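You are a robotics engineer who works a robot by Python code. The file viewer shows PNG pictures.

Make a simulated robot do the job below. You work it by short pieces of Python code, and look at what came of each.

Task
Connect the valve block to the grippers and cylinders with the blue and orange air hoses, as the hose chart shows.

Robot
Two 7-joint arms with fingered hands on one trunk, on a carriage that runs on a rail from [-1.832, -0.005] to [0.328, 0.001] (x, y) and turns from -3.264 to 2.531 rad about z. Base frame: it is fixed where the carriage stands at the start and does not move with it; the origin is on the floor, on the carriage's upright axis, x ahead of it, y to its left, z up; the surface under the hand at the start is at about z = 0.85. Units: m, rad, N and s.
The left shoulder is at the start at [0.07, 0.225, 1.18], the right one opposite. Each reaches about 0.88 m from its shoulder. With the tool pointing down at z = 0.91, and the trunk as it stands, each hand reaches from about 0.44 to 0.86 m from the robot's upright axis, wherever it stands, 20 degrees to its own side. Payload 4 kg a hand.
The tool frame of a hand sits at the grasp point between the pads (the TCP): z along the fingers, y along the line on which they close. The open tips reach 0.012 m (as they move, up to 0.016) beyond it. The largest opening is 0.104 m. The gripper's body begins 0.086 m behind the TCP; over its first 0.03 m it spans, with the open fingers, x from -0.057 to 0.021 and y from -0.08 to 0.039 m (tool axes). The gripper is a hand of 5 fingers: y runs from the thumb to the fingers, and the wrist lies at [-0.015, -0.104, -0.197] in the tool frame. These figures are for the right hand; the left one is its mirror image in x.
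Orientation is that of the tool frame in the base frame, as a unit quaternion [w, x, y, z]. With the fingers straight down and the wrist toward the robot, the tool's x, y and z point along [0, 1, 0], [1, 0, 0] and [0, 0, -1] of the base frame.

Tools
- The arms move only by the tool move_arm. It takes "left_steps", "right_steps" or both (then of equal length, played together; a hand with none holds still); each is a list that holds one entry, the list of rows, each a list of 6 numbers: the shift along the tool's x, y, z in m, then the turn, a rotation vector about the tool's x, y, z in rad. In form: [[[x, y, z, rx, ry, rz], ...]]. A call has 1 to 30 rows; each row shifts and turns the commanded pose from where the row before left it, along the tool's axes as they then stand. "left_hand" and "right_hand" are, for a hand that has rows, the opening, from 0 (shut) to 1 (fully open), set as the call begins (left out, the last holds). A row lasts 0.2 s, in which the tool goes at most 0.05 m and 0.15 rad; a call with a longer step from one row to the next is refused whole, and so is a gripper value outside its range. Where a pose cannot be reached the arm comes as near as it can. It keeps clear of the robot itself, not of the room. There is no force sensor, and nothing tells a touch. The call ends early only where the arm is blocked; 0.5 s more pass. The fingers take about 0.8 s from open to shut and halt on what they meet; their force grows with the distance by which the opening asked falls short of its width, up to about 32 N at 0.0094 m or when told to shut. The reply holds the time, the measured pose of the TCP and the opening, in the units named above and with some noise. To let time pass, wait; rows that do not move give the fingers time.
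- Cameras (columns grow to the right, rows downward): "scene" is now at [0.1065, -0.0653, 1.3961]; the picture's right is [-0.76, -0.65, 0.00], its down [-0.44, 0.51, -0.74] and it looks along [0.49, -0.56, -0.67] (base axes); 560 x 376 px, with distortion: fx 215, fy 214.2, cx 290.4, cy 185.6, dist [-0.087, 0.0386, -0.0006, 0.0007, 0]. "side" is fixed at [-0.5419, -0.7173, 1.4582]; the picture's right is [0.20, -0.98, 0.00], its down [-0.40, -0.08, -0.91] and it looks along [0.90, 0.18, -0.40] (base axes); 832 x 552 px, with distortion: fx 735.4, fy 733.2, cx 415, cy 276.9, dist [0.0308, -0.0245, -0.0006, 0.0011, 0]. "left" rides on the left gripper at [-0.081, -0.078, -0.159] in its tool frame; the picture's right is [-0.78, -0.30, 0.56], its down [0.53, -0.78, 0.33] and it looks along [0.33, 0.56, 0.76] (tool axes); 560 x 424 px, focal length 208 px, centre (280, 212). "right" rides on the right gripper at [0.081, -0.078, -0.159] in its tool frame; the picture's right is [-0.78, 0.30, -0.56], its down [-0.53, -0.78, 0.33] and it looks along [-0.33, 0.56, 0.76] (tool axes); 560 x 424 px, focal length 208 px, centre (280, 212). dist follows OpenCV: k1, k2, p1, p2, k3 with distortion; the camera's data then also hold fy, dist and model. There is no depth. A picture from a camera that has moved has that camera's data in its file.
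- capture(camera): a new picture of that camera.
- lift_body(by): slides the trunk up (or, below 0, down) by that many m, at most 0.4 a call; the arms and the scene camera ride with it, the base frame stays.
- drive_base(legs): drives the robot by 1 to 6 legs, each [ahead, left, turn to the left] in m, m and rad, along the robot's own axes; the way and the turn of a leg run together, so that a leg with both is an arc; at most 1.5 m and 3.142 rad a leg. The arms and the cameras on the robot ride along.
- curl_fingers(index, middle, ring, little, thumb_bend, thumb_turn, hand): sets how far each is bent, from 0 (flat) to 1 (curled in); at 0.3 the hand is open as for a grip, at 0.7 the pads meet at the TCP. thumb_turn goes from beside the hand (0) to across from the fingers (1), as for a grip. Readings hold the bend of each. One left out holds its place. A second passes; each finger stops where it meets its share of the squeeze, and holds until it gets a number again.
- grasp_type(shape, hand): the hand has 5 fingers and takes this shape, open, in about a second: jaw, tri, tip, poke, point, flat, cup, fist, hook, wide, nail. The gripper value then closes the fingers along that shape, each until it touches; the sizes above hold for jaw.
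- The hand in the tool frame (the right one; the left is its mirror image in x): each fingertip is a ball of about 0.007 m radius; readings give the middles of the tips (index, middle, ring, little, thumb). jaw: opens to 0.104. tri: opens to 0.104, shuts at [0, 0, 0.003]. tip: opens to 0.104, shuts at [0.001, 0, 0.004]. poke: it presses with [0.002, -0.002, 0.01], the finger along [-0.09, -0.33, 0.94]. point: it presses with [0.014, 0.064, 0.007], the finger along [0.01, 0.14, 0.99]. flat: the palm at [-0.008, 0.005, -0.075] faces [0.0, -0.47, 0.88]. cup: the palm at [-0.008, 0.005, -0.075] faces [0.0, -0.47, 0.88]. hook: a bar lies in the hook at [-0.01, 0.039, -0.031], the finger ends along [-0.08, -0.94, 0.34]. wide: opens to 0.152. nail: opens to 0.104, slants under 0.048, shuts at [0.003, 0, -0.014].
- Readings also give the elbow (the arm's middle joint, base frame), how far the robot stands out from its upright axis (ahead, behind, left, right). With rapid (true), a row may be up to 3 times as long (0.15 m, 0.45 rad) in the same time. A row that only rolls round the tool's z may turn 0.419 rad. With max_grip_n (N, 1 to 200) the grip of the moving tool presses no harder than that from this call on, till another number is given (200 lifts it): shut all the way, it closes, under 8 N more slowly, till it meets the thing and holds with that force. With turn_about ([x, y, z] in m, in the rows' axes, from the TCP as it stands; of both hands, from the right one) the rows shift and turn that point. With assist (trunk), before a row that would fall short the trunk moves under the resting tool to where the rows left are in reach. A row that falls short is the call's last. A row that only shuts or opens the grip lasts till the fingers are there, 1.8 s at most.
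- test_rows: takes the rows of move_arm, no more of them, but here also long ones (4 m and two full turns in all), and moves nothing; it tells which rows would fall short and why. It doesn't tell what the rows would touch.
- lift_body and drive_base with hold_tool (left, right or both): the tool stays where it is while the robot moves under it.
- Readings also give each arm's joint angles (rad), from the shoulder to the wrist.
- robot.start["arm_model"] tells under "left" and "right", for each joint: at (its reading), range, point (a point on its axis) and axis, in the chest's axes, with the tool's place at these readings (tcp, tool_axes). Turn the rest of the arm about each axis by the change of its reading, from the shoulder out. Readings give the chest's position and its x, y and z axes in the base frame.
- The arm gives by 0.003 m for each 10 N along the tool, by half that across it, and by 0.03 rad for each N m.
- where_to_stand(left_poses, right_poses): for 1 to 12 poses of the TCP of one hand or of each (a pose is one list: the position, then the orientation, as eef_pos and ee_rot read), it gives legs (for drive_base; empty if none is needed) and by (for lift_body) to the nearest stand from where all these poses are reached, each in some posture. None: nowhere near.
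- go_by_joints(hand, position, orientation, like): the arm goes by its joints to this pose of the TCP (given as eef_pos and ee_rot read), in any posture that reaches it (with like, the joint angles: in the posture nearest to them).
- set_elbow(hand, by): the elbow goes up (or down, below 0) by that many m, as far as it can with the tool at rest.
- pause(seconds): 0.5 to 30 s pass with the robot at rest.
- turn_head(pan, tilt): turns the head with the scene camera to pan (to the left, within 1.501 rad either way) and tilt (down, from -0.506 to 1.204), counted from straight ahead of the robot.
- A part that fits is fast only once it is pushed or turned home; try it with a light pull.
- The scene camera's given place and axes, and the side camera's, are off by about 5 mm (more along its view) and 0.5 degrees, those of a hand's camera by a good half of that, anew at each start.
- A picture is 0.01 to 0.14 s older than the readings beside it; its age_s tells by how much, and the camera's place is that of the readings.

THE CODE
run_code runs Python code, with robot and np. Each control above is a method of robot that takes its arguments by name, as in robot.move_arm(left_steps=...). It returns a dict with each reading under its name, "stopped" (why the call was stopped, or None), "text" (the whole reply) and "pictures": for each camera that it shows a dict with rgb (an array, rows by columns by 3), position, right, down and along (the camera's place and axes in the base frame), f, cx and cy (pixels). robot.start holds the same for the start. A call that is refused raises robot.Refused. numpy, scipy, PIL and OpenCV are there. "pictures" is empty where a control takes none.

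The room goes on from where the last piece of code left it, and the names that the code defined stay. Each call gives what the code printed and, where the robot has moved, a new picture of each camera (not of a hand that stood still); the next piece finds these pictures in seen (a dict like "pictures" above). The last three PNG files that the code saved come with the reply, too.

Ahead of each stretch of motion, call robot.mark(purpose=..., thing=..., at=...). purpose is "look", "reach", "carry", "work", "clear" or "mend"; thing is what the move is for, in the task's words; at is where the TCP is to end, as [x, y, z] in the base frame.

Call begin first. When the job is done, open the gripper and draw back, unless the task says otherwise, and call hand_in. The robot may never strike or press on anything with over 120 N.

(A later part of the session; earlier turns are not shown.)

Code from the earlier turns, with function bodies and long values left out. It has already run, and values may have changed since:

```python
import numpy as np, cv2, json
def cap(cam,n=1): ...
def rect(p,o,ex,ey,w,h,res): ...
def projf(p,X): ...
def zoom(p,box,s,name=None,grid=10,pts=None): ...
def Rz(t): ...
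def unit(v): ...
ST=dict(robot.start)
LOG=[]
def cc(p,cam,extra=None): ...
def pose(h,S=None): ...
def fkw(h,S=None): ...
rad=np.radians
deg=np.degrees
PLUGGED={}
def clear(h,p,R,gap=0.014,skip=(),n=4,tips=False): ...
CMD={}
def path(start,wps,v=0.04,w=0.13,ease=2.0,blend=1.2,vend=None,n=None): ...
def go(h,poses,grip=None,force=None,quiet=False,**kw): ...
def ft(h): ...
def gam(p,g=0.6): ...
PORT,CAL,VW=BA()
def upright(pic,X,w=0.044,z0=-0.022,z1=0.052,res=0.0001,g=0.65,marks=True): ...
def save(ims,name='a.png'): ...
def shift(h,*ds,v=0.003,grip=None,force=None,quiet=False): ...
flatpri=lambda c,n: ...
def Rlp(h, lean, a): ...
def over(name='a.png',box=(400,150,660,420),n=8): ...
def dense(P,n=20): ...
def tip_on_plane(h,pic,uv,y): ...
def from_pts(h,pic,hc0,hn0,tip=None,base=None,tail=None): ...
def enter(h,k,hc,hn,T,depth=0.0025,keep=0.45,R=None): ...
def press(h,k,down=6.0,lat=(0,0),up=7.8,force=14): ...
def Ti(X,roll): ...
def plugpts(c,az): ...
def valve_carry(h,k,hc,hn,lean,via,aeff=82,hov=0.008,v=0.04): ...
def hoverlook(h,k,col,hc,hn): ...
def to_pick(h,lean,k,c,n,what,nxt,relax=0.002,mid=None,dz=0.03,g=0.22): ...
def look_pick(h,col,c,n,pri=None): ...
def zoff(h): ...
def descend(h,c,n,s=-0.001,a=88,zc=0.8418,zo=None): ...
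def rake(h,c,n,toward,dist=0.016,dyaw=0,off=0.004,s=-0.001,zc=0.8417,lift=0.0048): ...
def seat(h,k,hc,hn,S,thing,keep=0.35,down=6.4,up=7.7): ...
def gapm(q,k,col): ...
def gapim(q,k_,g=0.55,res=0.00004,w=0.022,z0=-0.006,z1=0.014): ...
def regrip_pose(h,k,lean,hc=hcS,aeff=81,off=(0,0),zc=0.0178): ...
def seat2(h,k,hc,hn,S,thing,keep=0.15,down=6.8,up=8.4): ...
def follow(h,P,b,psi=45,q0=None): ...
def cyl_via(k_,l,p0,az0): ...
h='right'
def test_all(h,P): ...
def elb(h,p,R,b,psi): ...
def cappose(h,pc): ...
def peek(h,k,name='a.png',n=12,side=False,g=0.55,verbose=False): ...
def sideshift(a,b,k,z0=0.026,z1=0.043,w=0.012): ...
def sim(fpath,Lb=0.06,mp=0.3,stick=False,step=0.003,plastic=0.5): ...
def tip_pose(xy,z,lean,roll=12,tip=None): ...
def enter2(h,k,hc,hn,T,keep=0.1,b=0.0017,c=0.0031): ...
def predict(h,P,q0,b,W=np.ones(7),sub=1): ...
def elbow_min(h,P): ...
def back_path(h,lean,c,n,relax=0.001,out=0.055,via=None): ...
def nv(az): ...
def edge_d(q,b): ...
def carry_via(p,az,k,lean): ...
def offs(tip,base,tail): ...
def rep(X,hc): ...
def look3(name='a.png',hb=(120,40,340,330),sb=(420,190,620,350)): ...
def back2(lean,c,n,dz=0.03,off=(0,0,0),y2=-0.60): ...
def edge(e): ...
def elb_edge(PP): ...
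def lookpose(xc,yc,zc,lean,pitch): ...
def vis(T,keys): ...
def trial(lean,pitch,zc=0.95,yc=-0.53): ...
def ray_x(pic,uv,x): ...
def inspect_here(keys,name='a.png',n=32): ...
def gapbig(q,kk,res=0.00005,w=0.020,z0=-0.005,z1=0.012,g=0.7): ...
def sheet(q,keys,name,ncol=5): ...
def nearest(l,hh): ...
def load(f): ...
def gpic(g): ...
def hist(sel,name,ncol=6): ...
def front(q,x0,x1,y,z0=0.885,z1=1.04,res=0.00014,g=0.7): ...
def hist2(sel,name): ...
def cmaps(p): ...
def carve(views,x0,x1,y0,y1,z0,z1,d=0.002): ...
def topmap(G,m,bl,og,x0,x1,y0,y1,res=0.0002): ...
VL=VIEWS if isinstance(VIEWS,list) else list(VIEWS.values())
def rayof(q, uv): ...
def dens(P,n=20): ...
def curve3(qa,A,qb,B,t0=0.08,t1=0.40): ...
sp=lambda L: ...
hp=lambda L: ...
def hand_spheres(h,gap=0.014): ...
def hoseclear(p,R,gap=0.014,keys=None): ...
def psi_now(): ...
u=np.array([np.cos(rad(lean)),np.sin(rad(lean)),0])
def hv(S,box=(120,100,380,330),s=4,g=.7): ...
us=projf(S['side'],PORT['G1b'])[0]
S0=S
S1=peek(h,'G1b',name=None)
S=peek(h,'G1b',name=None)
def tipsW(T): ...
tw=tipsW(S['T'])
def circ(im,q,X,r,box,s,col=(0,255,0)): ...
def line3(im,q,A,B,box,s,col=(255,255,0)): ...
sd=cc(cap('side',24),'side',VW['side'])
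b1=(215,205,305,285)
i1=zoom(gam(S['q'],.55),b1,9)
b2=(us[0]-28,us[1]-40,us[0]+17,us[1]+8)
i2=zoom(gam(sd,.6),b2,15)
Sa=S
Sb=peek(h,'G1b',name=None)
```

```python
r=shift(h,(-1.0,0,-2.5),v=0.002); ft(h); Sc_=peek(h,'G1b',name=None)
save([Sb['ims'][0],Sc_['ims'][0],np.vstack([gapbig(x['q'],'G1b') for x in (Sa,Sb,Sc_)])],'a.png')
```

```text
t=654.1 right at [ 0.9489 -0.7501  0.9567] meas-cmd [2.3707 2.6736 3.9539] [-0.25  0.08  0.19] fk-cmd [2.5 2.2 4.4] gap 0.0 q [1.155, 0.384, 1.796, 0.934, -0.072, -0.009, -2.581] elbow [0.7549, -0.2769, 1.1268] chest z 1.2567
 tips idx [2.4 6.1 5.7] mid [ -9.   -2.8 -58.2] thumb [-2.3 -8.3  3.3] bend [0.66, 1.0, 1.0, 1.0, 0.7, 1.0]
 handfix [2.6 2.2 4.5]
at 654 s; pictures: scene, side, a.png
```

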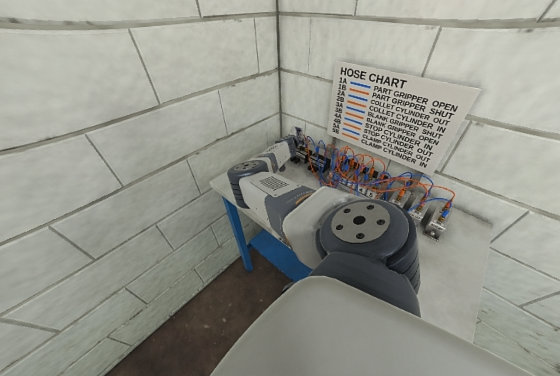

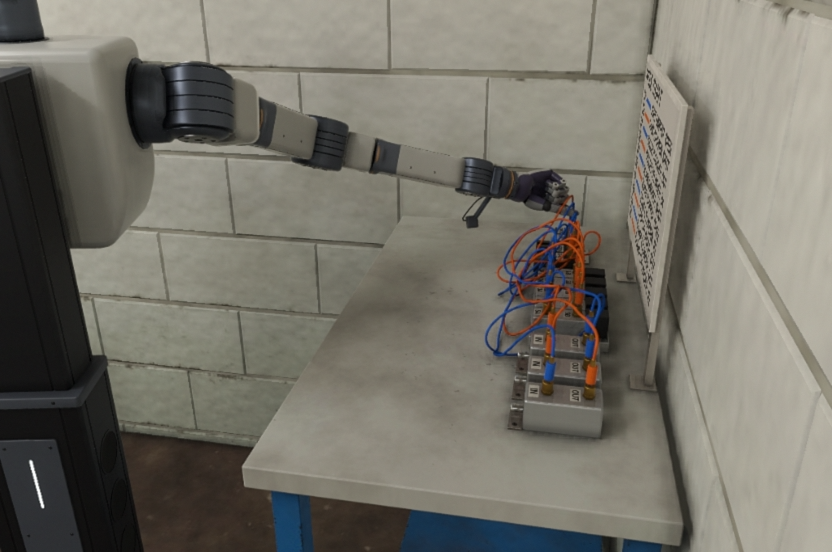

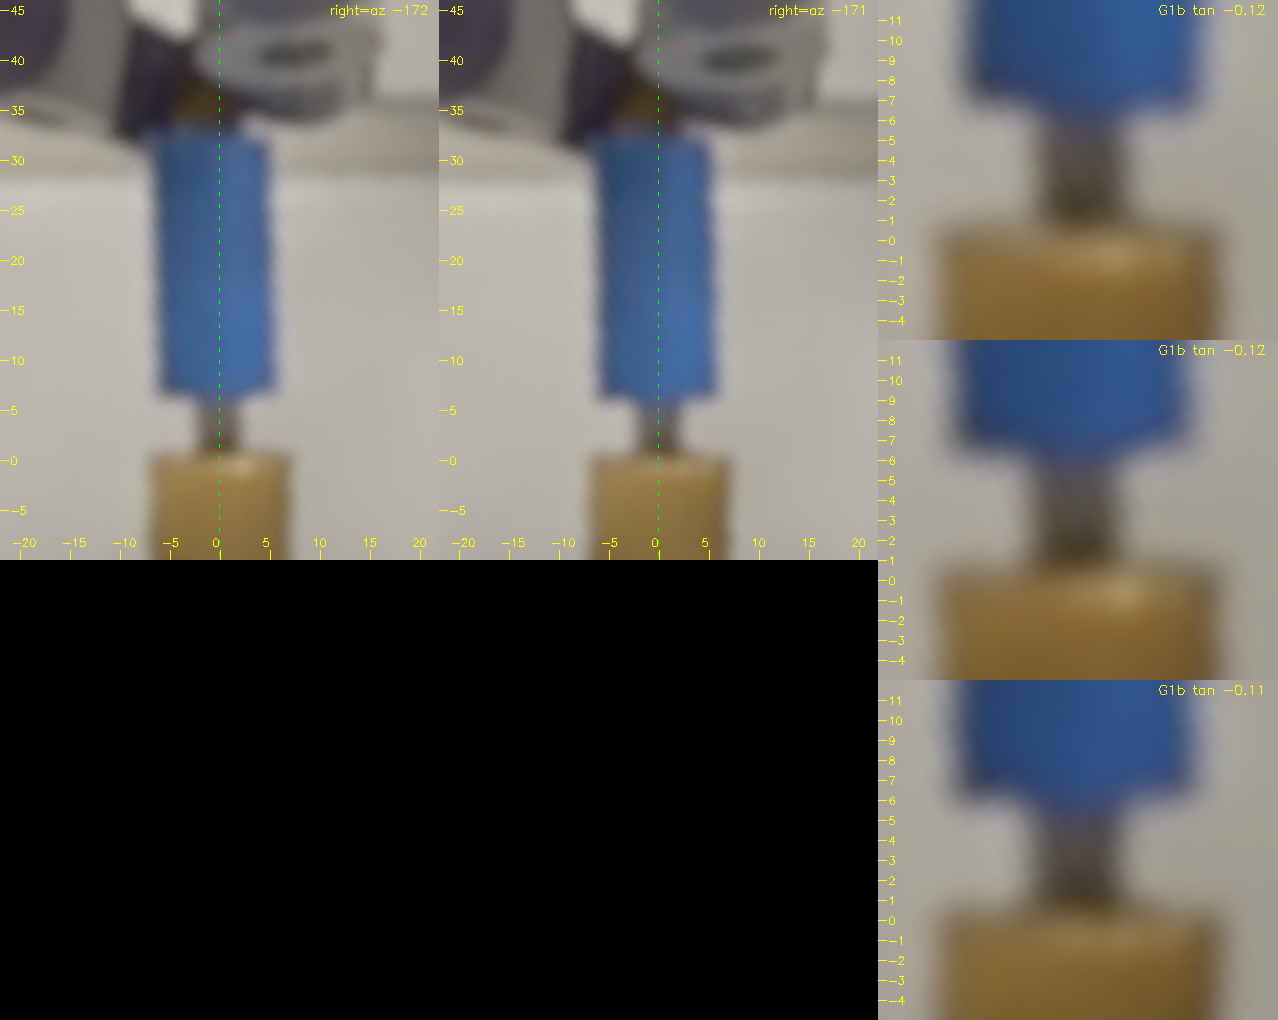

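```python
def gapmeas(q,k_,cols=(-4.2,4.2),cx=None):
    X=PORT[k_]; d=X-q['position']; d[2]=0; d=unit(d); ex=np.array([d[1],-d[0],0]); res=0.00005
    im=rect(q,X-ex*0.010+[0,0,0.014],ex,(0,0,-1),0.020,0.020,res).astype(float); z=14-np.arange(im.shape[0])*0.05
    if cx is None:
        row=im[(z<11)&(z>8.5)].mean(0); ch=(row[:,2]-row[:,0]) if PLUGGED[k_]=='b' else (row[:,0]-row[:,2]); w=np.clip(ch-ch.max()*.4,0,None); cx=(w*np.arange(len(w))).sum()/w.sum()*0.05-10
    out=[]
    for c in cols:
        i=int((c+cx*0.8+10)/0.05); pr=im[:,i-8:i+9].mean(1).sum(1)
        top=pr[(z<10.5)&(z>9)].mean(); mid=pr[(z<4)&(z>2.5)].mean(); bot=pr[(z<-1.5)&(z>-3)].mean()
        m=(z<9.5)&(z>3.3); e1=9.5-np.clip((pr[m]-mid)/(top-mid),0,1).sum()*0.05
        m=(z<3.3)&(z>-2); e0=-2+np.clip((pr[m]-mid)/(bot-mid),0,1).sum()*0.05
        out.append((e1,e0))
    out=np.array(out); return round(float((out[:,0]-out[:,1]).mean()),2),out.mean(0).round(2),round(cx,1)
r=shift(h,(-0.5,0,-2.0),v=0.002); ft(h); Sd=peek(h,'G1b',name=None)
for x in (S0,S1,Sa,Sb,Sc_,Sd): print(gapmeas(x['q'],'G1b'),gapmeas(x['q'],'G1a'))
save([Sc_['ims'][0],Sd['ims'][0],np.vstack([gapbig(x['q'],'G1b') for x in (Sb,Sc_,Sd)])],'a.png')
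```

```text
t=655.2 right at [ 0.9473 -0.7511  0.9553] meas-cmd [1.2707 1.6736 4.5539] [-0.25  0.08  0.19] fk-cmd [3.  1.8 6.5] gap 0.0 q [1.148, 0.386, 1.792, 0.929, -0.068, -0.007, -2.574] elbow [0.7537, -0.2768, 1.1265] chest z 1.2576
 tips idx [2.1 6.4 4.7] mid [ -9.   -2.8 -58.2] thumb [-2.5 -6.8  3. ] bend [0.66, 1.0, 1.0, 1.0, 0.7, 1.0]
 handfix [2.4 1.6 5.1]
(6.13, array([6.7 , 0.58]), np.float64(2.5)) (5.07, array([5.86, 0.79]), np.float64(-0.6))
(6.08, array([6.66, 0.58]), np.float64(2.3)) (5.08, array([5.86, 0.78]), np.float64(-0.6))
(5.89, array([6.44, 0.56]), np.float64(1.4)) (5.0, array([5.93, 0.92]), np.float64(-0.4))
(5.75, array([6.35, 0.6 ]), np.float64(0.4)) (4.95, array([5.87, 0.92]), np.float64(-0.5))
(5.52, array([5.95, 0.43]), np.float64(0.6)) (5.01, array([5.75, 0.74]), np.float64(-0.7))
(4.7, array([5.4, 0.7]), np.float64(0.7)) (5.08, array([5.76, 0.68]), np.float64(-0.8))
at 655 s; pictures: scene, side, a.png
```

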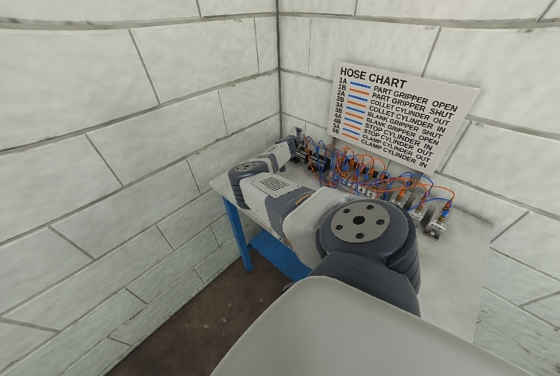

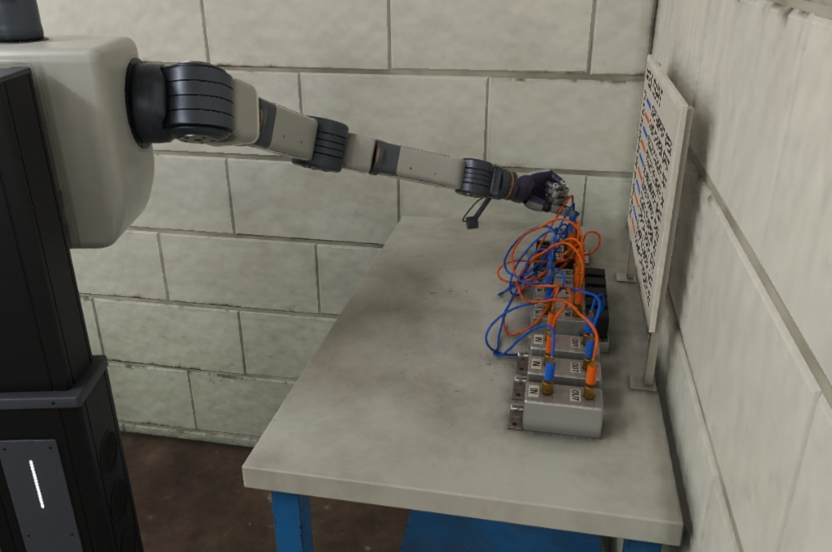

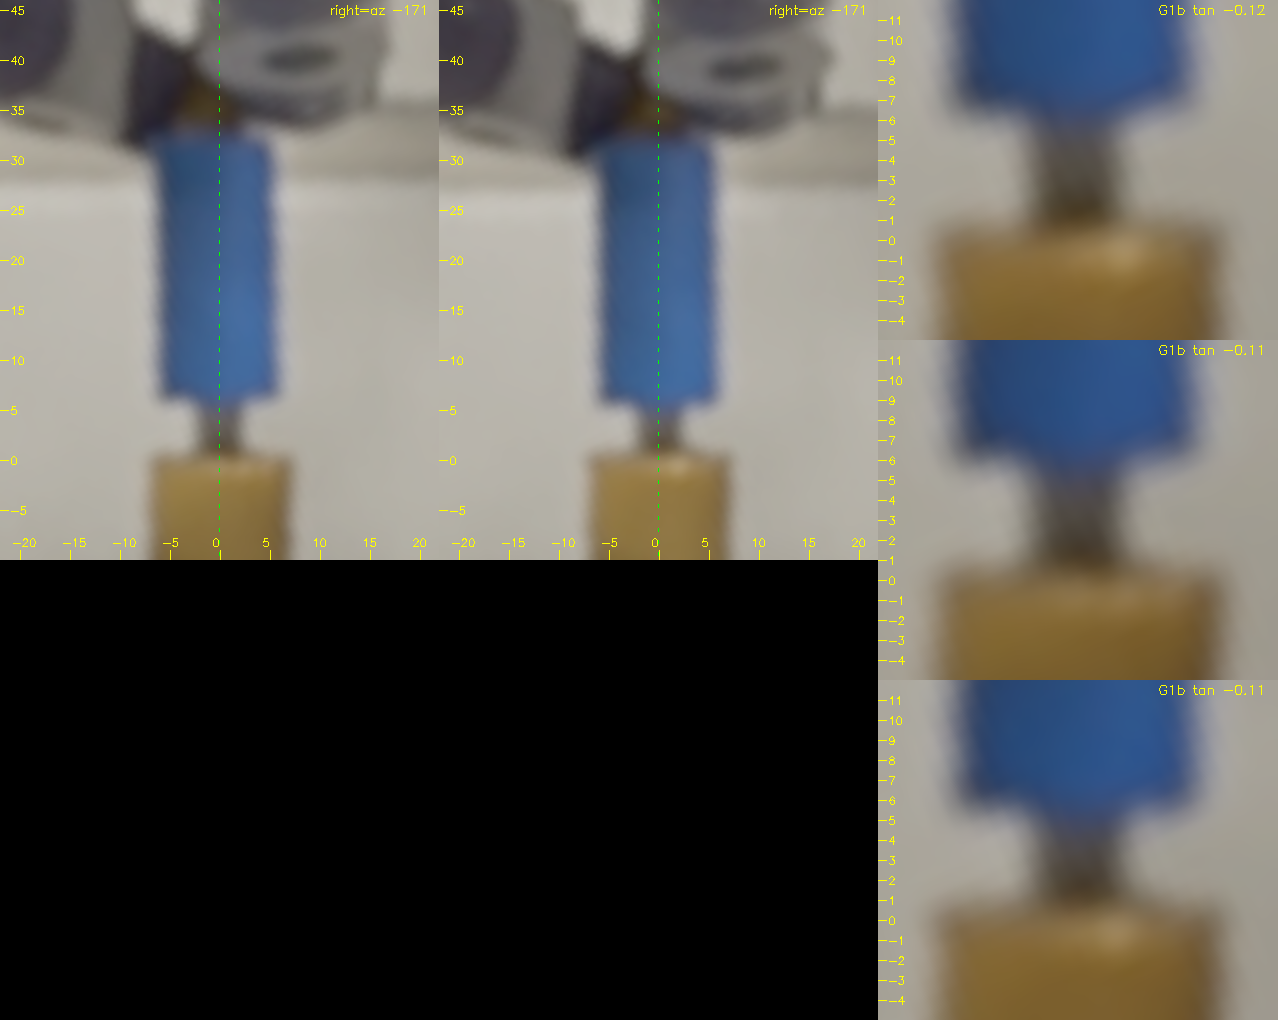

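```python
r=shift(h,(0,0,-2.0),v=0.002); ft(h); Se=peek(h,'G1b',name=None)
for x in (Sd,Se): print(gapmeas(x['q'],'G1b'),gapmeas(x['q'],'G1a'))
save([Sd['ims'][0],Se['ims'][0],np.vstack([gapbig(x['q'],'G1b') for x in (Sd,Se)])],'a.png')
```

```text
t=655.7 right at [ 0.9492 -0.7502  0.9565] meas-cmd [3.1707 2.5736 7.7539] [-0.32  0.02  0.24] fk-cmd [2.8 2.6 7.6] gap 0.0 q [1.145, 0.384, 1.791, 0.929, -0.066, -0.005, -2.573] elbow [0.7537, -0.2768, 1.1265] chest z 1.2576
 tips idx [2.1 6.4 4.7] mid [ -9.   -2.8 -58.2] thumb [-2.5 -6.8  3. ] bend [0.66, 1.0, 1.0, 1.0, 0.7, 1.0]
 handfix [2.3 2.3 6.7]
(4.7, array([5.4, 0.7]), np.float64(0.7)) (5.08, array([5.76, 0.68]), np.float64(-0.8))
(4.46, array([5.14, 0.68]), np.float64(0.5)) (5.29, array([5.94, 0.66]), np.float64(-0.8))
at 656 s; pictures: scene, side, a.png
```

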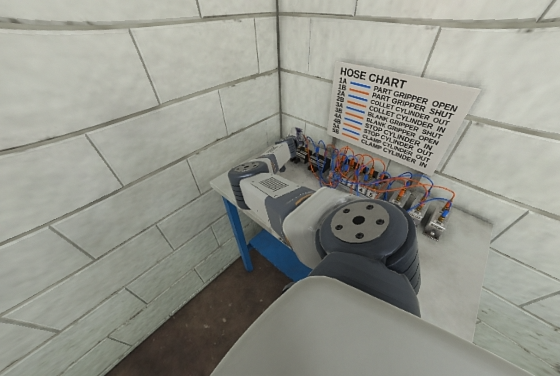

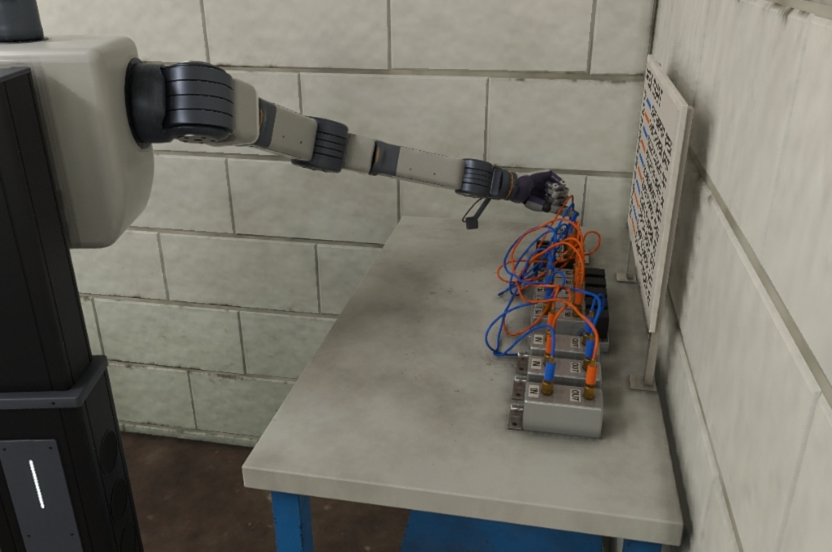

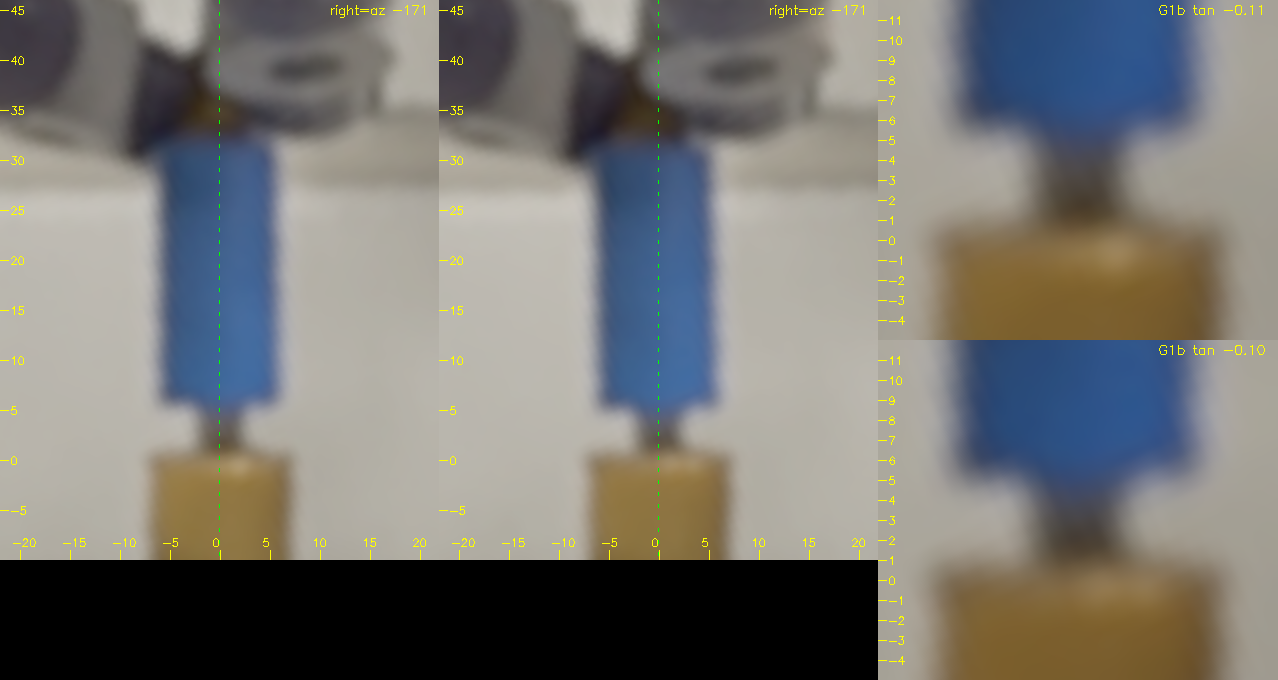

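```python
r=shift(h,(0.8,0.8,7.2),v=0.004); Sf=peek(h,'G1b',name=None); print(gapmeas(Sf['q'],'G1b'))
p,R=CMD[h]
robot.mark(purpose='clear',thing='blue hose plug in the BLANK GRIPPER SHUT port',at=[float(x) for x in p+u*0.052+[0,0,0.012]])
P=[(p+[0,0,0.0005],R)]+path((p+[0,0,0.0005],R),[(p+u*0.012+[0,0,0.003],R,0.006),(p+u*0.052+[0,0,0.012],R,0.016)],ease=1.2)
r=go(h,P,grip=0.16,force=200); Sg=peek(h,'G1b',name=None); print(gapmeas(Sg['q'],'G1b'),gapmeas(Sg['q'],'G1a'))
save([hv(Sg,(120,120,340,330),3),Sf['ims'][0],Sg['ims'][0]],'a.png')
```

```text
t=656.6 right at [ 0.9492 -0.7509  0.9564] meas-cmd [2.3707 1.0736 0.4539] [-0.02  0.05  0.19] fk-cmd [2.2 1.  0.6] gap 0.0 q [1.159, 0.38, 1.798, 0.941, -0.077, -0.012, -2.578] elbow [0.7556, -0.2753, 1.1257] chest z 1.2571
 handfix [2.4 1.  0.1]
(4.1, array([4.73, 0.62]), np.float64(0.4))
t=659.3 right at [ 0.9618 -0.6996  0.9678] meas-cmd [ 1.5122  2.1455 -0.1461] [0.05 0.11 0.14] fk-cmd [0.9 1.  0.4] gap 0.0173 q [1.223, 0.237, 1.799, 1.093, -0.112, -0.01, -2.578] elbow [0.768, -0.2258, 1.1415] chest z 1.2572
 handfix [1.9 1.3 0.3]
(3.95, array([4.79, 0.84]), np.float64(0.2)) (4.88, array([5.93, 1.05]), np.float64(0.9))
at 659 s; pictures: scene, right, side, a.png
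```

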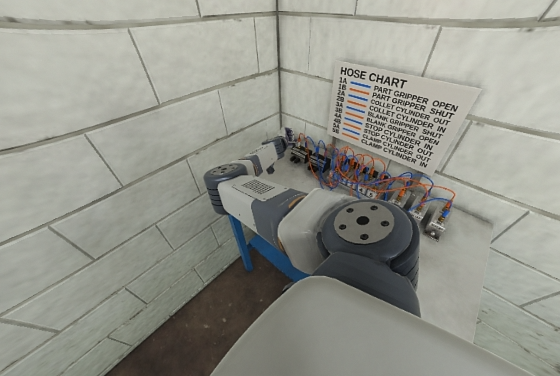

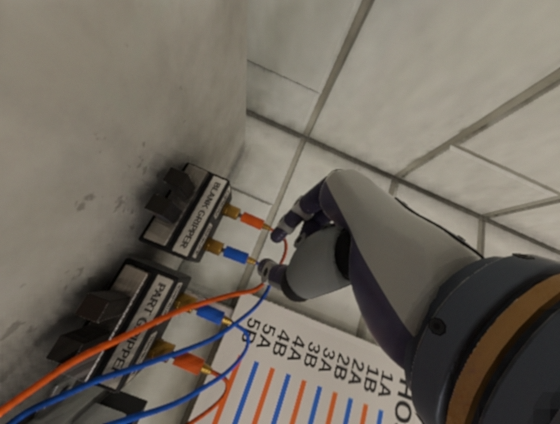

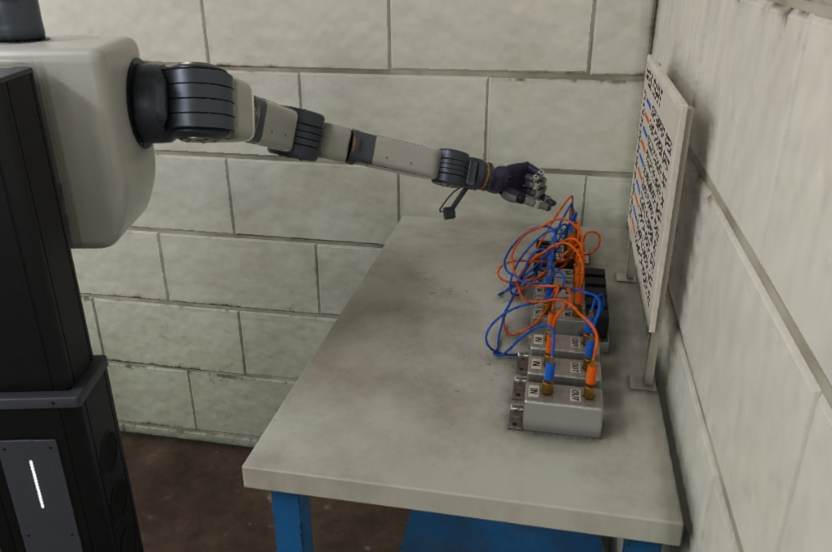

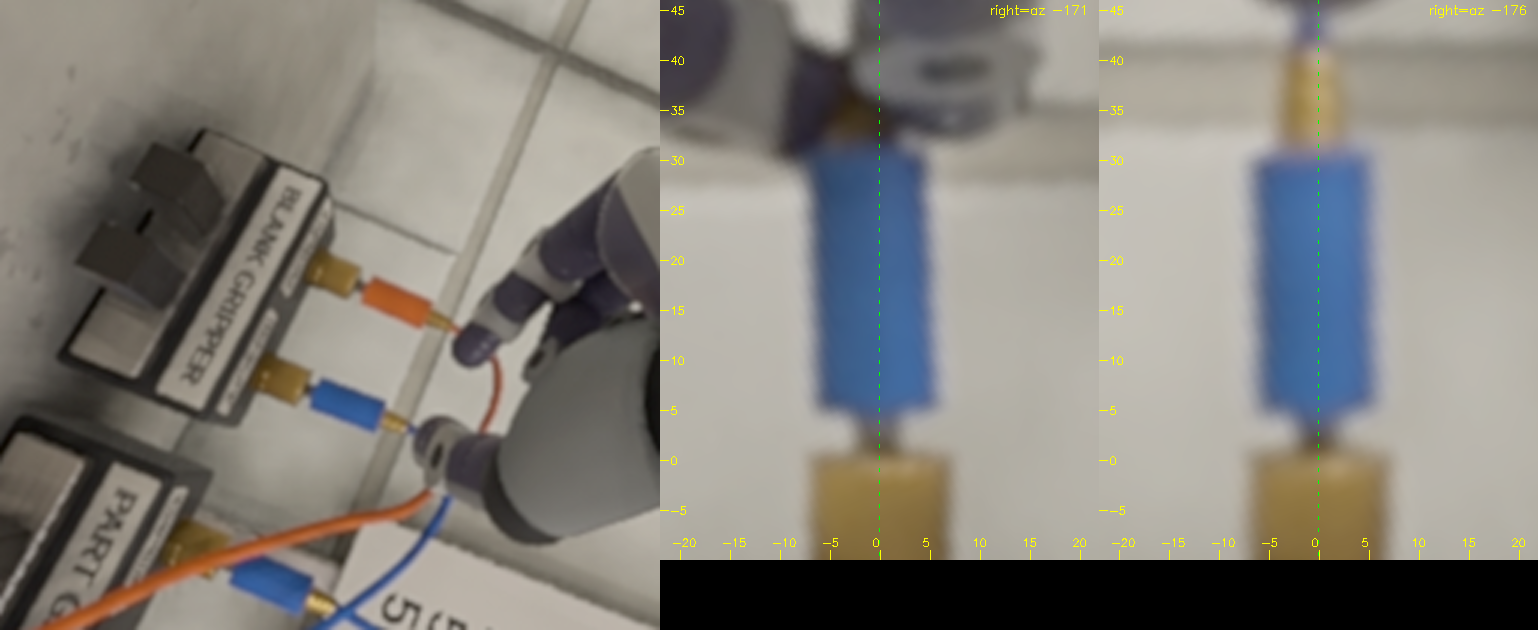

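```python
import types
G_=globals()
print([n for n,v in G_.items() if isinstance(v,types.FunctionType) and not n.startswith('_')])
print([(n,round(float(v),4)) for n,v in G_.items() if isinstance(v,(int,float,np.floating)) and n.isupper()])
print([n for n,v in G_.items() if isinstance(v,dict) and ('rgb' in v or 'q' in v or 'right' in v or 'left' in v or 'side' in v)])
```

```text
['up', 'K', 'D', 'Rc', 'ray', 'onz', 'proj', 'tri', 'cap', 'rect', 'projf', 'zoom', 'sb', 'sa', 'rotm', 'fk', 'Rx', 'Ry', 'Rz', 'unit', 'ik_all', 'tochest', 'nip_tool', 'R_ins', 'R_pick', 'margin', 'ok', 'upd', 'qR', 'Rq', 'least_squares', 'hole', 'fromzoom', 'add', 'corr', 'ports_from', 'BA', 'cc', 'top', 'f', 'pose', 'fkw', 'intool', 'fh', 'fr', 'base', 'show_ik', 'nt', 'Rins', 'Rpick', 'okm', 'leans', 'fl', 'f1', 'fs1', 'wire', 'chain', 'hand_spheres', 'clear', 'ang', 'path', 'rows_of', 'check', 'go', 'setpose', 'chroma', 'frame', 'hull', 'sdist', 'parts', 'fitplug', 'view', 'save', 'fkn', 'slerp', 'turn', 'snap', 'hole2', 'addview', 'world_spheres', 'pinch_prior', 'Rgrip', 'ft', 'inhand', 'wireim', 'dirv', 'crop', 'gam', 'portpolys', 'v2', 'plugpolys', 'fitpts', 'align_R', 'pose_tip', 'look', 'dev', 'upright', 'rot_about', 'oks', 'resync', 'lift', 'locate', 'grasp_pose', 'pnp', 'tri_spheres', 'drawS', 'pinchpt', 'Ti', 'brass', 'portfit', 'handfix', 'heldfit', 'aim', 'peek', 'meas', 'npick', 'insR', 'plan_carry', 'toolpic', 'linch', 'outline', 'edges', 'thumbpoly', 'efit', 'midy', 'cmd_for', 'aim2', 'plan_leave', 'leave', 'wfit', 'shift', 'flatpri', 'pinch_lift', 'Rlp', 'over', 'dense', 'curve3', 'tip_on_plane', 'from_pts', 'enter', 'press', 'plugpts', 'descend', 'valve_carry', 'hoverlook', 'to_pick', 'look_pick', 'zoff', 'rake', 'seat', 'gapm', 'gapim', 'regrip_pose', 'seat2', 'follow', 'cyl_via',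 'test_all', 'elb', 'cappose', 'sideshift', 'minimize', 'splprep', 'splev', 'sim', 'tip_pose', 'enter2', 'predict', 'elbow_min', 'back_path', 'nv', 'edge_d', 'carry_via', 'offs', 'rep', 'back2', 'look3', 'edge', 'elb_edge', 'lookpose', 'vis', 'trial', 'ray_x', 'inspect_here', 'gapbig', 'sheet', 'nearest', 'load', 'gpic', 'hist', 'front', 'hist2', 'cmaps', 'carve', 'topmap', 'rayof', 'dens', 'sp', 'hp', 'hoseclear', 'psi_now', 'hv', 'tipsW', 'circ', 'line3', 'gapmeas']
[('ZT', 0.848), ('LN', 0.01), ('A4', 1.4486), ('N', 34.0)]
['seen', 'v', 'P0', 'sc', 'sd', 'V0', 'AM', 'SG', 'Z0', 'q', 'V1', 'V', 'S', 'CAL', 'VW', 'C1', 'V2', 'C2', 'x', 'A', 'C0', 'CMD', 'V3', 'MOUNT', 'psd', 'psd3', 'pl', 'pr4', 'ph', 'psd0', 'A2', 'raw5', 'raw4', 'S1', 'A3', 'S0', 'raw6', 'raw3', 'side_raw', 'GT', 'TIP', 'F', 'q2', 'PIN', 'pic', 'q0', 'q1', 'rawH', 'rawL', 'CAL0', 'VW0', 'C2_', 'B', 'B2', 'E', 'ql', 'G0', 'G1', 'G2', 'G3', 'j', 'S2', 'sdA', 'scA', 'SA', 'Sx', 'sdF', 'scF', 'Sc', 'Sa', 'Sb', 'Sc_', 'Sd', 'Se', 'Sf', 'Sg', 'G_']
at 659 s; pictures: none, as the robot has not moved
```

```python
rows=[]
for i,e in enumerate(LOG):
    if 'cmd' in e:
        hh,(p_,R_)=e['cmd'][0],e['cmd'][1][:2]
        try:
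            pm=(pose(hh,e)[0]+fkw(hh,e)[0])/2
        except Exception as ex: continue
        d=(pm-p_)*1e3; k=min(PORT,key=lambda k:np.linalg.norm(PORT[k][:2]-(pm+R_@np.array([0,0,-0.014]))[:2]))
        if d[2]>2.5 and np.linalg.norm(PORT[k][:2]-pm[:2])<0.03: rows.append((e['t'],hh[0],k,d.round(1).tolist(),round((pm[2]-PORT[k][2])*1e3,1),round(deg(np.arccos(-R_[2,2]))),e[hh+'_finger_gap']))
for x in rows: print(x)
```

```text
(73.4, 'r', 'G2b', [-0.6, -0.1, 5.4], np.float64(16.8), 77, 0.0078)
(74.5, 'r', 'G2b', [-0.2, 1.4, 6.4], np.float64(14.8), 77, 0.0055)
(76.5, 'r', 'G2b', [-0.6, 0.7, 7.1], np.float64(16.8), 76, 0.0053)
(127.0, 'r', 'G2a', [0.3, -0.6, 3.6], np.float64(14.7), 80, 0.0056)
(127.5, 'r', 'G2a', [0.3, -0.5, 4.0], np.float64(14.1), 80, 0.0056)
(133.7, 'r', 'G2a', [-0.5, -0.9, 6.3], np.float64(13.6), 80, 0.0061)
(139.0, 'r', 'G2a', [-1.5, -0.6, 4.0], np.float64(13.0), 80, 0.0057)
(157.8, 'r', 'G1b', [-0.3, -1.3, 2.6], np.float64(24.0), 82, 0.0069)
(160.2, 'r', 'G1b', [-0.4, -0.6, 4.2], np.float64(21.2), 82, 0.0062)
(181.9, 'r', 'G1a', [0.6, 1.1, 5.8], np.float64(23.9), 82, 0.0062)
(216.2, 'l', '1B', [-2.7, 0.9, 4.6], np.float64(20.8), 82, 0.0057)
(242.8, 'l', '1A', [-1.2, -0.0, 3.0], np.float64(21.8), 81, 0.0068)
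(244.3, 'l', '1A', [-0.9, 1.2, 5.0], np.float64(17.5), 81, 0.0061)
(263.1, 'l', '2B', [-1.3, 0.6, 4.1], np.float64(20.9), 81, 0.0071)
(281.5, 'l', '2A', [-0.7, 0.4, 4.9], np.float64(20.2), 81, 0.006)
(304.0, 'l', '3B', [-2.1, 1.7, 3.4], np.float64(17.2), 81, 0.0066)
(321.8, 'l', '3A', [-2.4, 0.2, 4.8], np.float64(20.4), 80, 0.0074)
(340.5, 'l', '4B', [-1.5, 1.1, 4.5], np.float64(19.1), 81, 0.0069)
(358.4, 'l', '4A', [-2.5, 1.7, 3.4], np.float64(18.6), 81, 0.006)
(377.4, 'l', '5B', [-1.6, 1.3, 6.2], np.float64(22.2), 81, 0.007)
(381.2, 'l', '5B', [-1.8, 0.5, 6.1], np.float64(21.1), 81, 0.0068)
(390.2, 'l', '4A', [-2.6, 1.1, 4.3], np.float64(19.1), 81, 0.0064)
(396.0, 'l', '4A', [-3.2, 0.6, 6.1], np.float64(21.0), 81, 0.0062)
(414.4, 'l', '5A', [-1.6, 1.9, 3.3], np.float64(20.5), 81, 0.0065)
(440.7, 'r', 'C1o', [-7.6, 14.9, 17.7], np.float64(50.0), 80, 0.0067)
(448.6, 'r', 'C1o', [-1.7, -1.9, 3.3], np.float64(22.2), 80, 0.0067)
(449.8, 'r', 'C1o', [1.2, -0.7, 6.9], np.float64(20.2), 80, 0.0057)
(451.0, 'r', 'C1o', [-0.7, -1.2, 5.4], np.float64(16.7), 80, 0.0058)
(465.1, 'r', '5B', [-0.6, -0.9, 3.4], np.float64(18.4), 60, 0.0065)
(466.1, 'r', '5B', [-1.5, -0.5, 5.6], np.float64(15.2), 60, 0.0065)
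(467.2, 'r', '5B', [-1.5, 0.3, 6.5], np.float64(13.1), 60, 0.0058)
(467.9, 'r', '5B', [-1.7, 0.5, 8.1], np.float64(13.0), 60, 0.0058)
(501.3, 'r', '5A', [-0.1, 2.0, 4.9], np.float64(20.5), 81, 0.0073)
(525.2, 'r', 'C1i', [1.0, 1.8, 4.8], np.float64(20.1), 81, 0.0065)
(552.8, 'r', 'C2o', [1.5, 2.0, 5.2], np.float64(20.2), 81, 0.0063)
(582.0, 'r', 'C2i', [2.4, 2.3, 3.4], np.float64(19.5), 81, 0.0054)
(607.9, 'r', 'C3o', [2.5, 2.5, 4.9], np.float64(20.1), 80, 0.0076)
(630.9, 'r', 'C3i', [4.5, 2.9, 6.0], np.float64(19.1), 80, 0.0061)
(632.1, 'r', 'C3i', [3.7, 1.8, 3.7], np.float64(17.7), 80, 0.0073)
(632.8, 'r', 'C3i', [1.6, 1.5, 3.1], np.float64(16.9), 80, 0.0072)
(654.1, 'r', 'G1b', [2.4, 2.5, 4.2], np.float64(39.8), 70, 0.0)
(655.2, 'r', 'G1b', [2.2, 1.7, 5.5], np.float64(39.1), 70, 0.0)
(655.7, 'r', 'G1b', [3.0, 2.6, 7.7], np.float64(39.3), 70, 0.0)
at 659 s; pictures: none, as the robot has not moved
```

```python
def latprof(q,k_,zs=(9,13,17,21,25,28)):
    X=PORT[k_]; d=X-q['position']; d[2]=0; d=unit(d); ex=np.array([d[1],-d[0],0]); res=0.0001
    im=rect(q,X-ex*0.014+[0,0,0.036],ex,(0,0,-1),0.028,0.046,res).astype(float); z=36-np.arange(im.shape[0])*0.1; x=np.arange(im.shape[1])*0.1-14
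    def cen(row,kind):
        s=row.sum(1)+30
        ch={'b':(row[:,2]-row[:,0])/s,'o':(row[:,0]-row[:,1])/s,'y':(row[:,1]-row[:,2])/s}[kind]
        lo=np.percentile(ch,15); hi=np.percentile(ch,85); w=np.clip(((ch-lo)/(hi-lo)-0.25)*2,0,1); return (w*x).sum()/w.sum(),w.sum()*0.1
    c=np.array([cen(im[abs(z-a)<1.5].mean(0),PLUGGED[k_]) for a in zs]); b=cen(im[(z<-2)&(z>-6)].mean(0),'y')
    sl,ic=np.polyfit(zs,c[:,0],1); return ex,sl,ic,b[0],c[:,1].round(1)
def leanfit(qs,k_,verbose=True):
    A=[];y=[]
    for q in qs:
        ex,sl,ic,b,w=latprof(q,k_); A.append(ex[:2]); y.append(sl*39+ic-b)
        if verbose: print('  az',round(deg(np.arctan2(ex[1],ex[0]))),'lean',round(deg(sl),1),'top',round(sl*39+ic-b,1),'w',w)
    A=np.array(A); y=np.array(y); return np.linalg.solve(A.T@A/0.3**2+np.eye(2)/3**2,A.T@y/0.3**2)
for k in ('G1a','G2a','G2b'):
    print(k); print(' ->',leanfit([VL[3]['q'],S0['q'],Sg['q']],k).round(1),[gapmeas(q,k)[0] for q in (VL[3]['q'],S0['q'],Sg['q'])])
print('G1b',leanfit([Sg['q']],'G1b'))
save([np.vstack([np.hstack([upright(q,PORT[k],w=0.034,z0=-0.008,z1=0.046) for k in ('G1a','G1b','G2a','G2b')]) for q in (VL[3]['q'],Sg['q'])])],'a.png')
```

```text
G1a
  az -150 lean -2.1 top -1.4 w [11.1 11.1 10.9 10.8 10.8 11. ]
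  az -158 lean -1.5 top -1.2 w [11.2 10.9 10.8 10.8 10.8 10.7]
  az -166 lean 1.0 top 1.0 w [10.7 10.7 10.8 10.6 10.9 10.9]
 -> [-2.1  6.6] [5.03, 5.07, 4.88]
G2a
  az -177 lean 1.6 top 4.1 w [11.7 11.7 11.6 11.7 11.7 12.2]
  az 171 lean 4.8 top 1.7 w [21.6 13.1 12.5 13.8 15.3 12.1]
  az 169 lean -3.9 top 0.7 w [12.5 13.9 13.5 11.5 11.4 11.6]
 -> [ -3.2 -10.2] [6.42, 6.0, 5.98]
G2b
  az 170 lean -0.1 top 2.4 w [ 9.3 11.9 12.3 12.  12.4 12.8]
  az 159 lean -3.3 top 3.1 w [ 7.3  6.4  9.4 12.2 12.8 12.6]
  az 159 lean -2.3 top 2.7 w [ 8.  11.2 12.2 12.  12.  12.2]
 -> [-2.   2.7] [6.4, 7.51, 7.81]
  az -176 lean -1.1 top -0.7 w [10.6 10.4 10.6 10.5 10.7 10.8]
G1b [0.722  0.0462]
at 659 s; pictures: a.png
```

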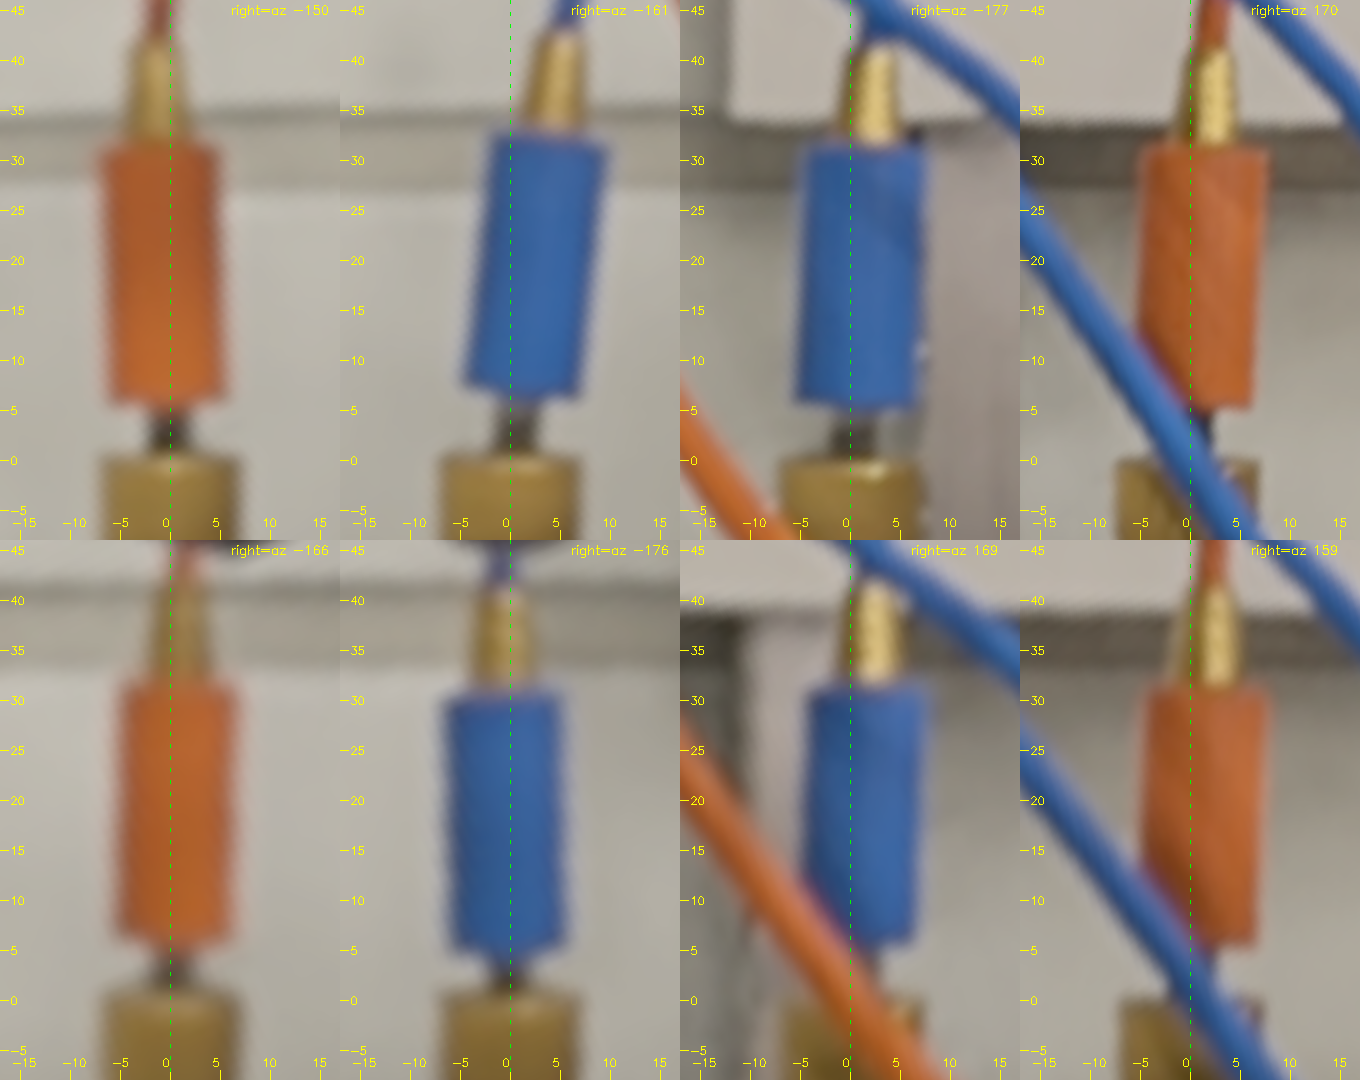

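```python
def Rr(lean,pitch,roll=8): return Rlp(h,lean,pitch)@Rz(rad(roll))
def uof(lean): return np.array([np.cos(rad(lean)),np.sin(rad(lean)),0])
TIPC=np.array([0.0005,-0.001,0.004]); OFF=np.array([2.0,1.4,0.0])*1e-3
k='G1a'; R=Rr(82,70); u=uof(82); tail=PORT[k]+[-0.0007,0.0005,0.0392]; p=tail-R@TIPC-OFF
P=path(CMD[h],[(p+u*0.030+[0,0,0.002],R,0.014),(p,R,0.008)],ease=1.6)
print(len(P),[hoseclear(a+OFF,b,0.016,['oG1a'])[0][0] for a,b in P],[clear(h,a+OFF,b,0.016,(k,),1)[0] for a,b in P[-3:]]); print(test_all(h,P))
robot.mark(purpose='reach',thing='orange hose plug in the BLANK GRIPPER OPEN port, to press it fully home',at=[float(x) for x in p])
r=go(h,P); ft(h)
S=peek(h,k,name=None); print((tipsW(S['T'])-PORT[k])*1e3, gapmeas(S['q'],k),gapmeas(S['q'],'G1b'))
save([hv(S,(170,170,350,330),4),S['ims'][0],upright(S['q'],PORT['G1b'],w=0.044,z0=-0.010,z1=0.046,g=.55)],'a.png')
```

```text
9 [24.1, 25.2, 25.5, 23.1, 18.1, 12.7, 8.7, 7.1, 7.1] [(0.0173, 'G1b', 'thumb'), (0.0146, 'G1b', 'thumb'), (0.0136, 'G1b', 'thumb')]
every row is in reach
right fingertips at the last pose, as now bent (base frame): [[1.007, -0.756, 0.958], [0.993, -0.708, 0.982], [0.989, -0.704, 1.0], [0.986, -0.702, 1.013], [0.976, -0.749, 0.955]]
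t=661.4 right at [ 0.9934 -0.7488  0.9587] meas-cmd [2.6872 1.734  0.2986] [ 0.24  0.06 -0.01] fk-cmd [1.9 0.9 1.5] gap 0.0173 q [1.04, 0.426, 1.616, 0.778, 0.042, 0.031, -2.384] elbow [0.7409, -0.2945, 1.1034] chest z 1.2572
 tips idx [ 0.9 15.1  3.2] mid [ -9.2  -4.  -46.6] thumb [  0.  -17.8   3. ] bend [0.62, 0.93, 0.95, 0.96, 0.62, 1.0]
 handfix [2.5 1.2 0.2]
[[ 15.6165  -1.7889  41.4281]
 [-16.5713   4.1949  38.051 ]] (5.17, array([5.69, 0.51]), np.float64(0.6)) (4.16, array([4.73, 0.57]), np.float64(1.0))
at 661 s; pictures: scene, right, side, a.png
```

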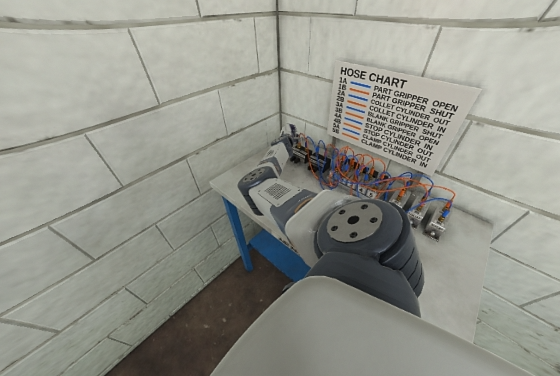

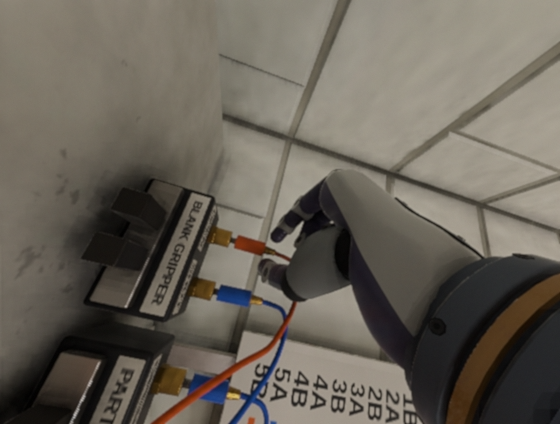

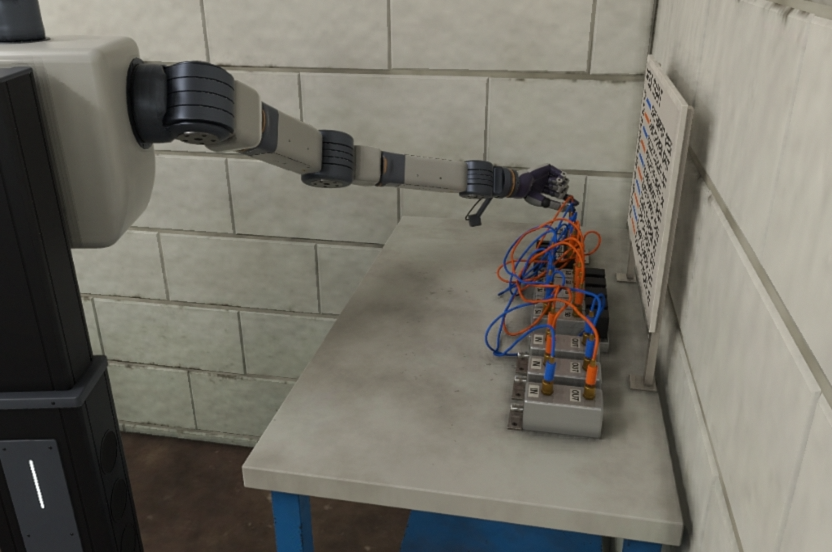

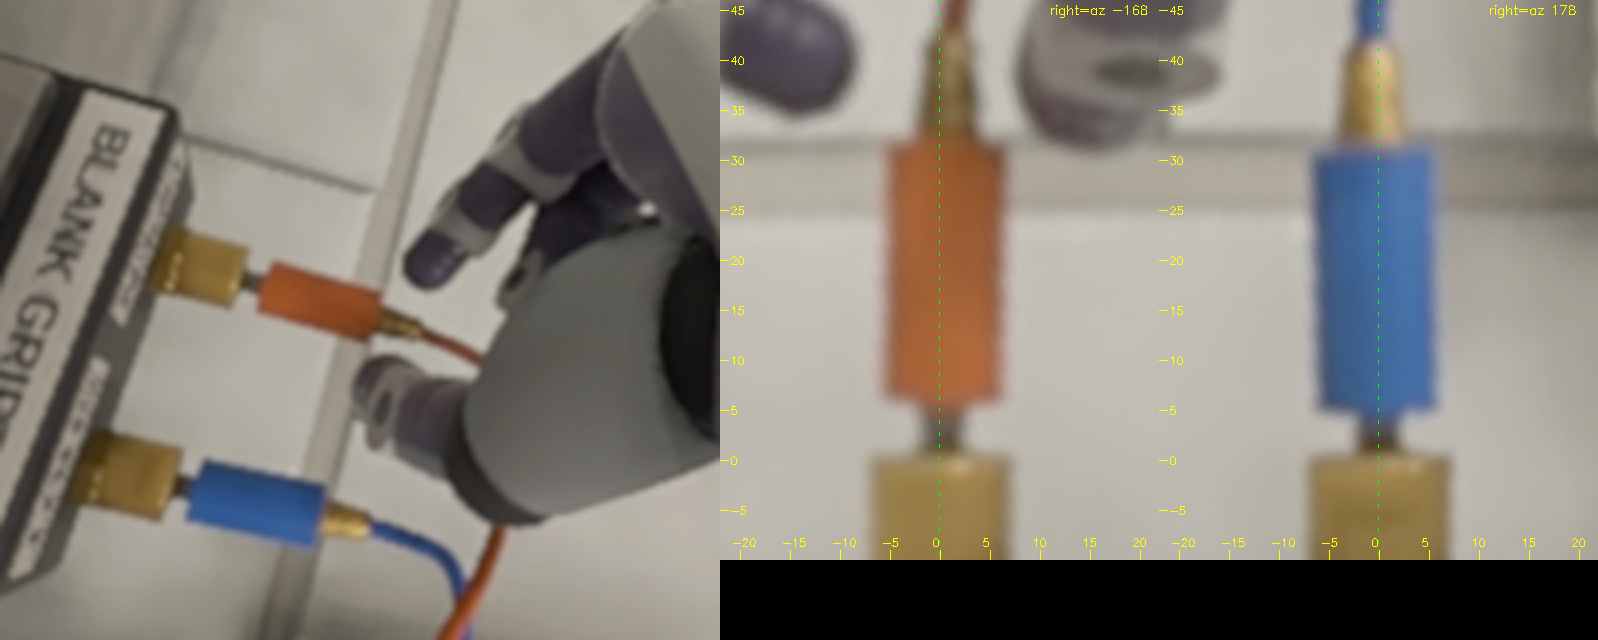

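```python
robot.mark(purpose='work',thing='orange hose plug in the BLANK GRIPPER OPEN port: press fully home',at=[float(x) for x in CMD[h][0]+[0,0,-0.011]])
D0=S['d'].copy(); H_=[S]
def step(d,k,force=None,grip=None,v=0.003,pre=0):
    p,R=CMD[h]; r=go(h,[CMD[h]]*pre+path(CMD[h],[(p+np.array(d)*1e-3,R)],v=v,ease=1),grip=grip,force=force,quiet=True); X=peek(h,k,name=None); H_.append(X)
    print('  t',ST['t'],'give',(X['d']-D0).round(1),'tips',((tipsW(X['T'])-PORT[k])*1e3).round(1).tolist(),'gap',gapmeas(X['q'],k)); return X
r=go(h,[CMD[h]],grip=0,force=20,quiet=True)
X=step((0,-0.6,-5.5),k)
save([x['ims'][0] for x in H_]+[np.vstack([gapbig(x['q'],k) for x in H_[-3:]])],'a.png')
```

```text
handfix [ 1.2 -0.1  3.6]
  t 664.2 give [-1.3 -1.3  3.4] tips [[0.6, -0.1, 36.6], [-2.6, 1.2, 43.0]] gap (4.69, array([4.92, 0.23]), np.float64(-0.3))
at 664 s; pictures: scene, right, side, a.png
```

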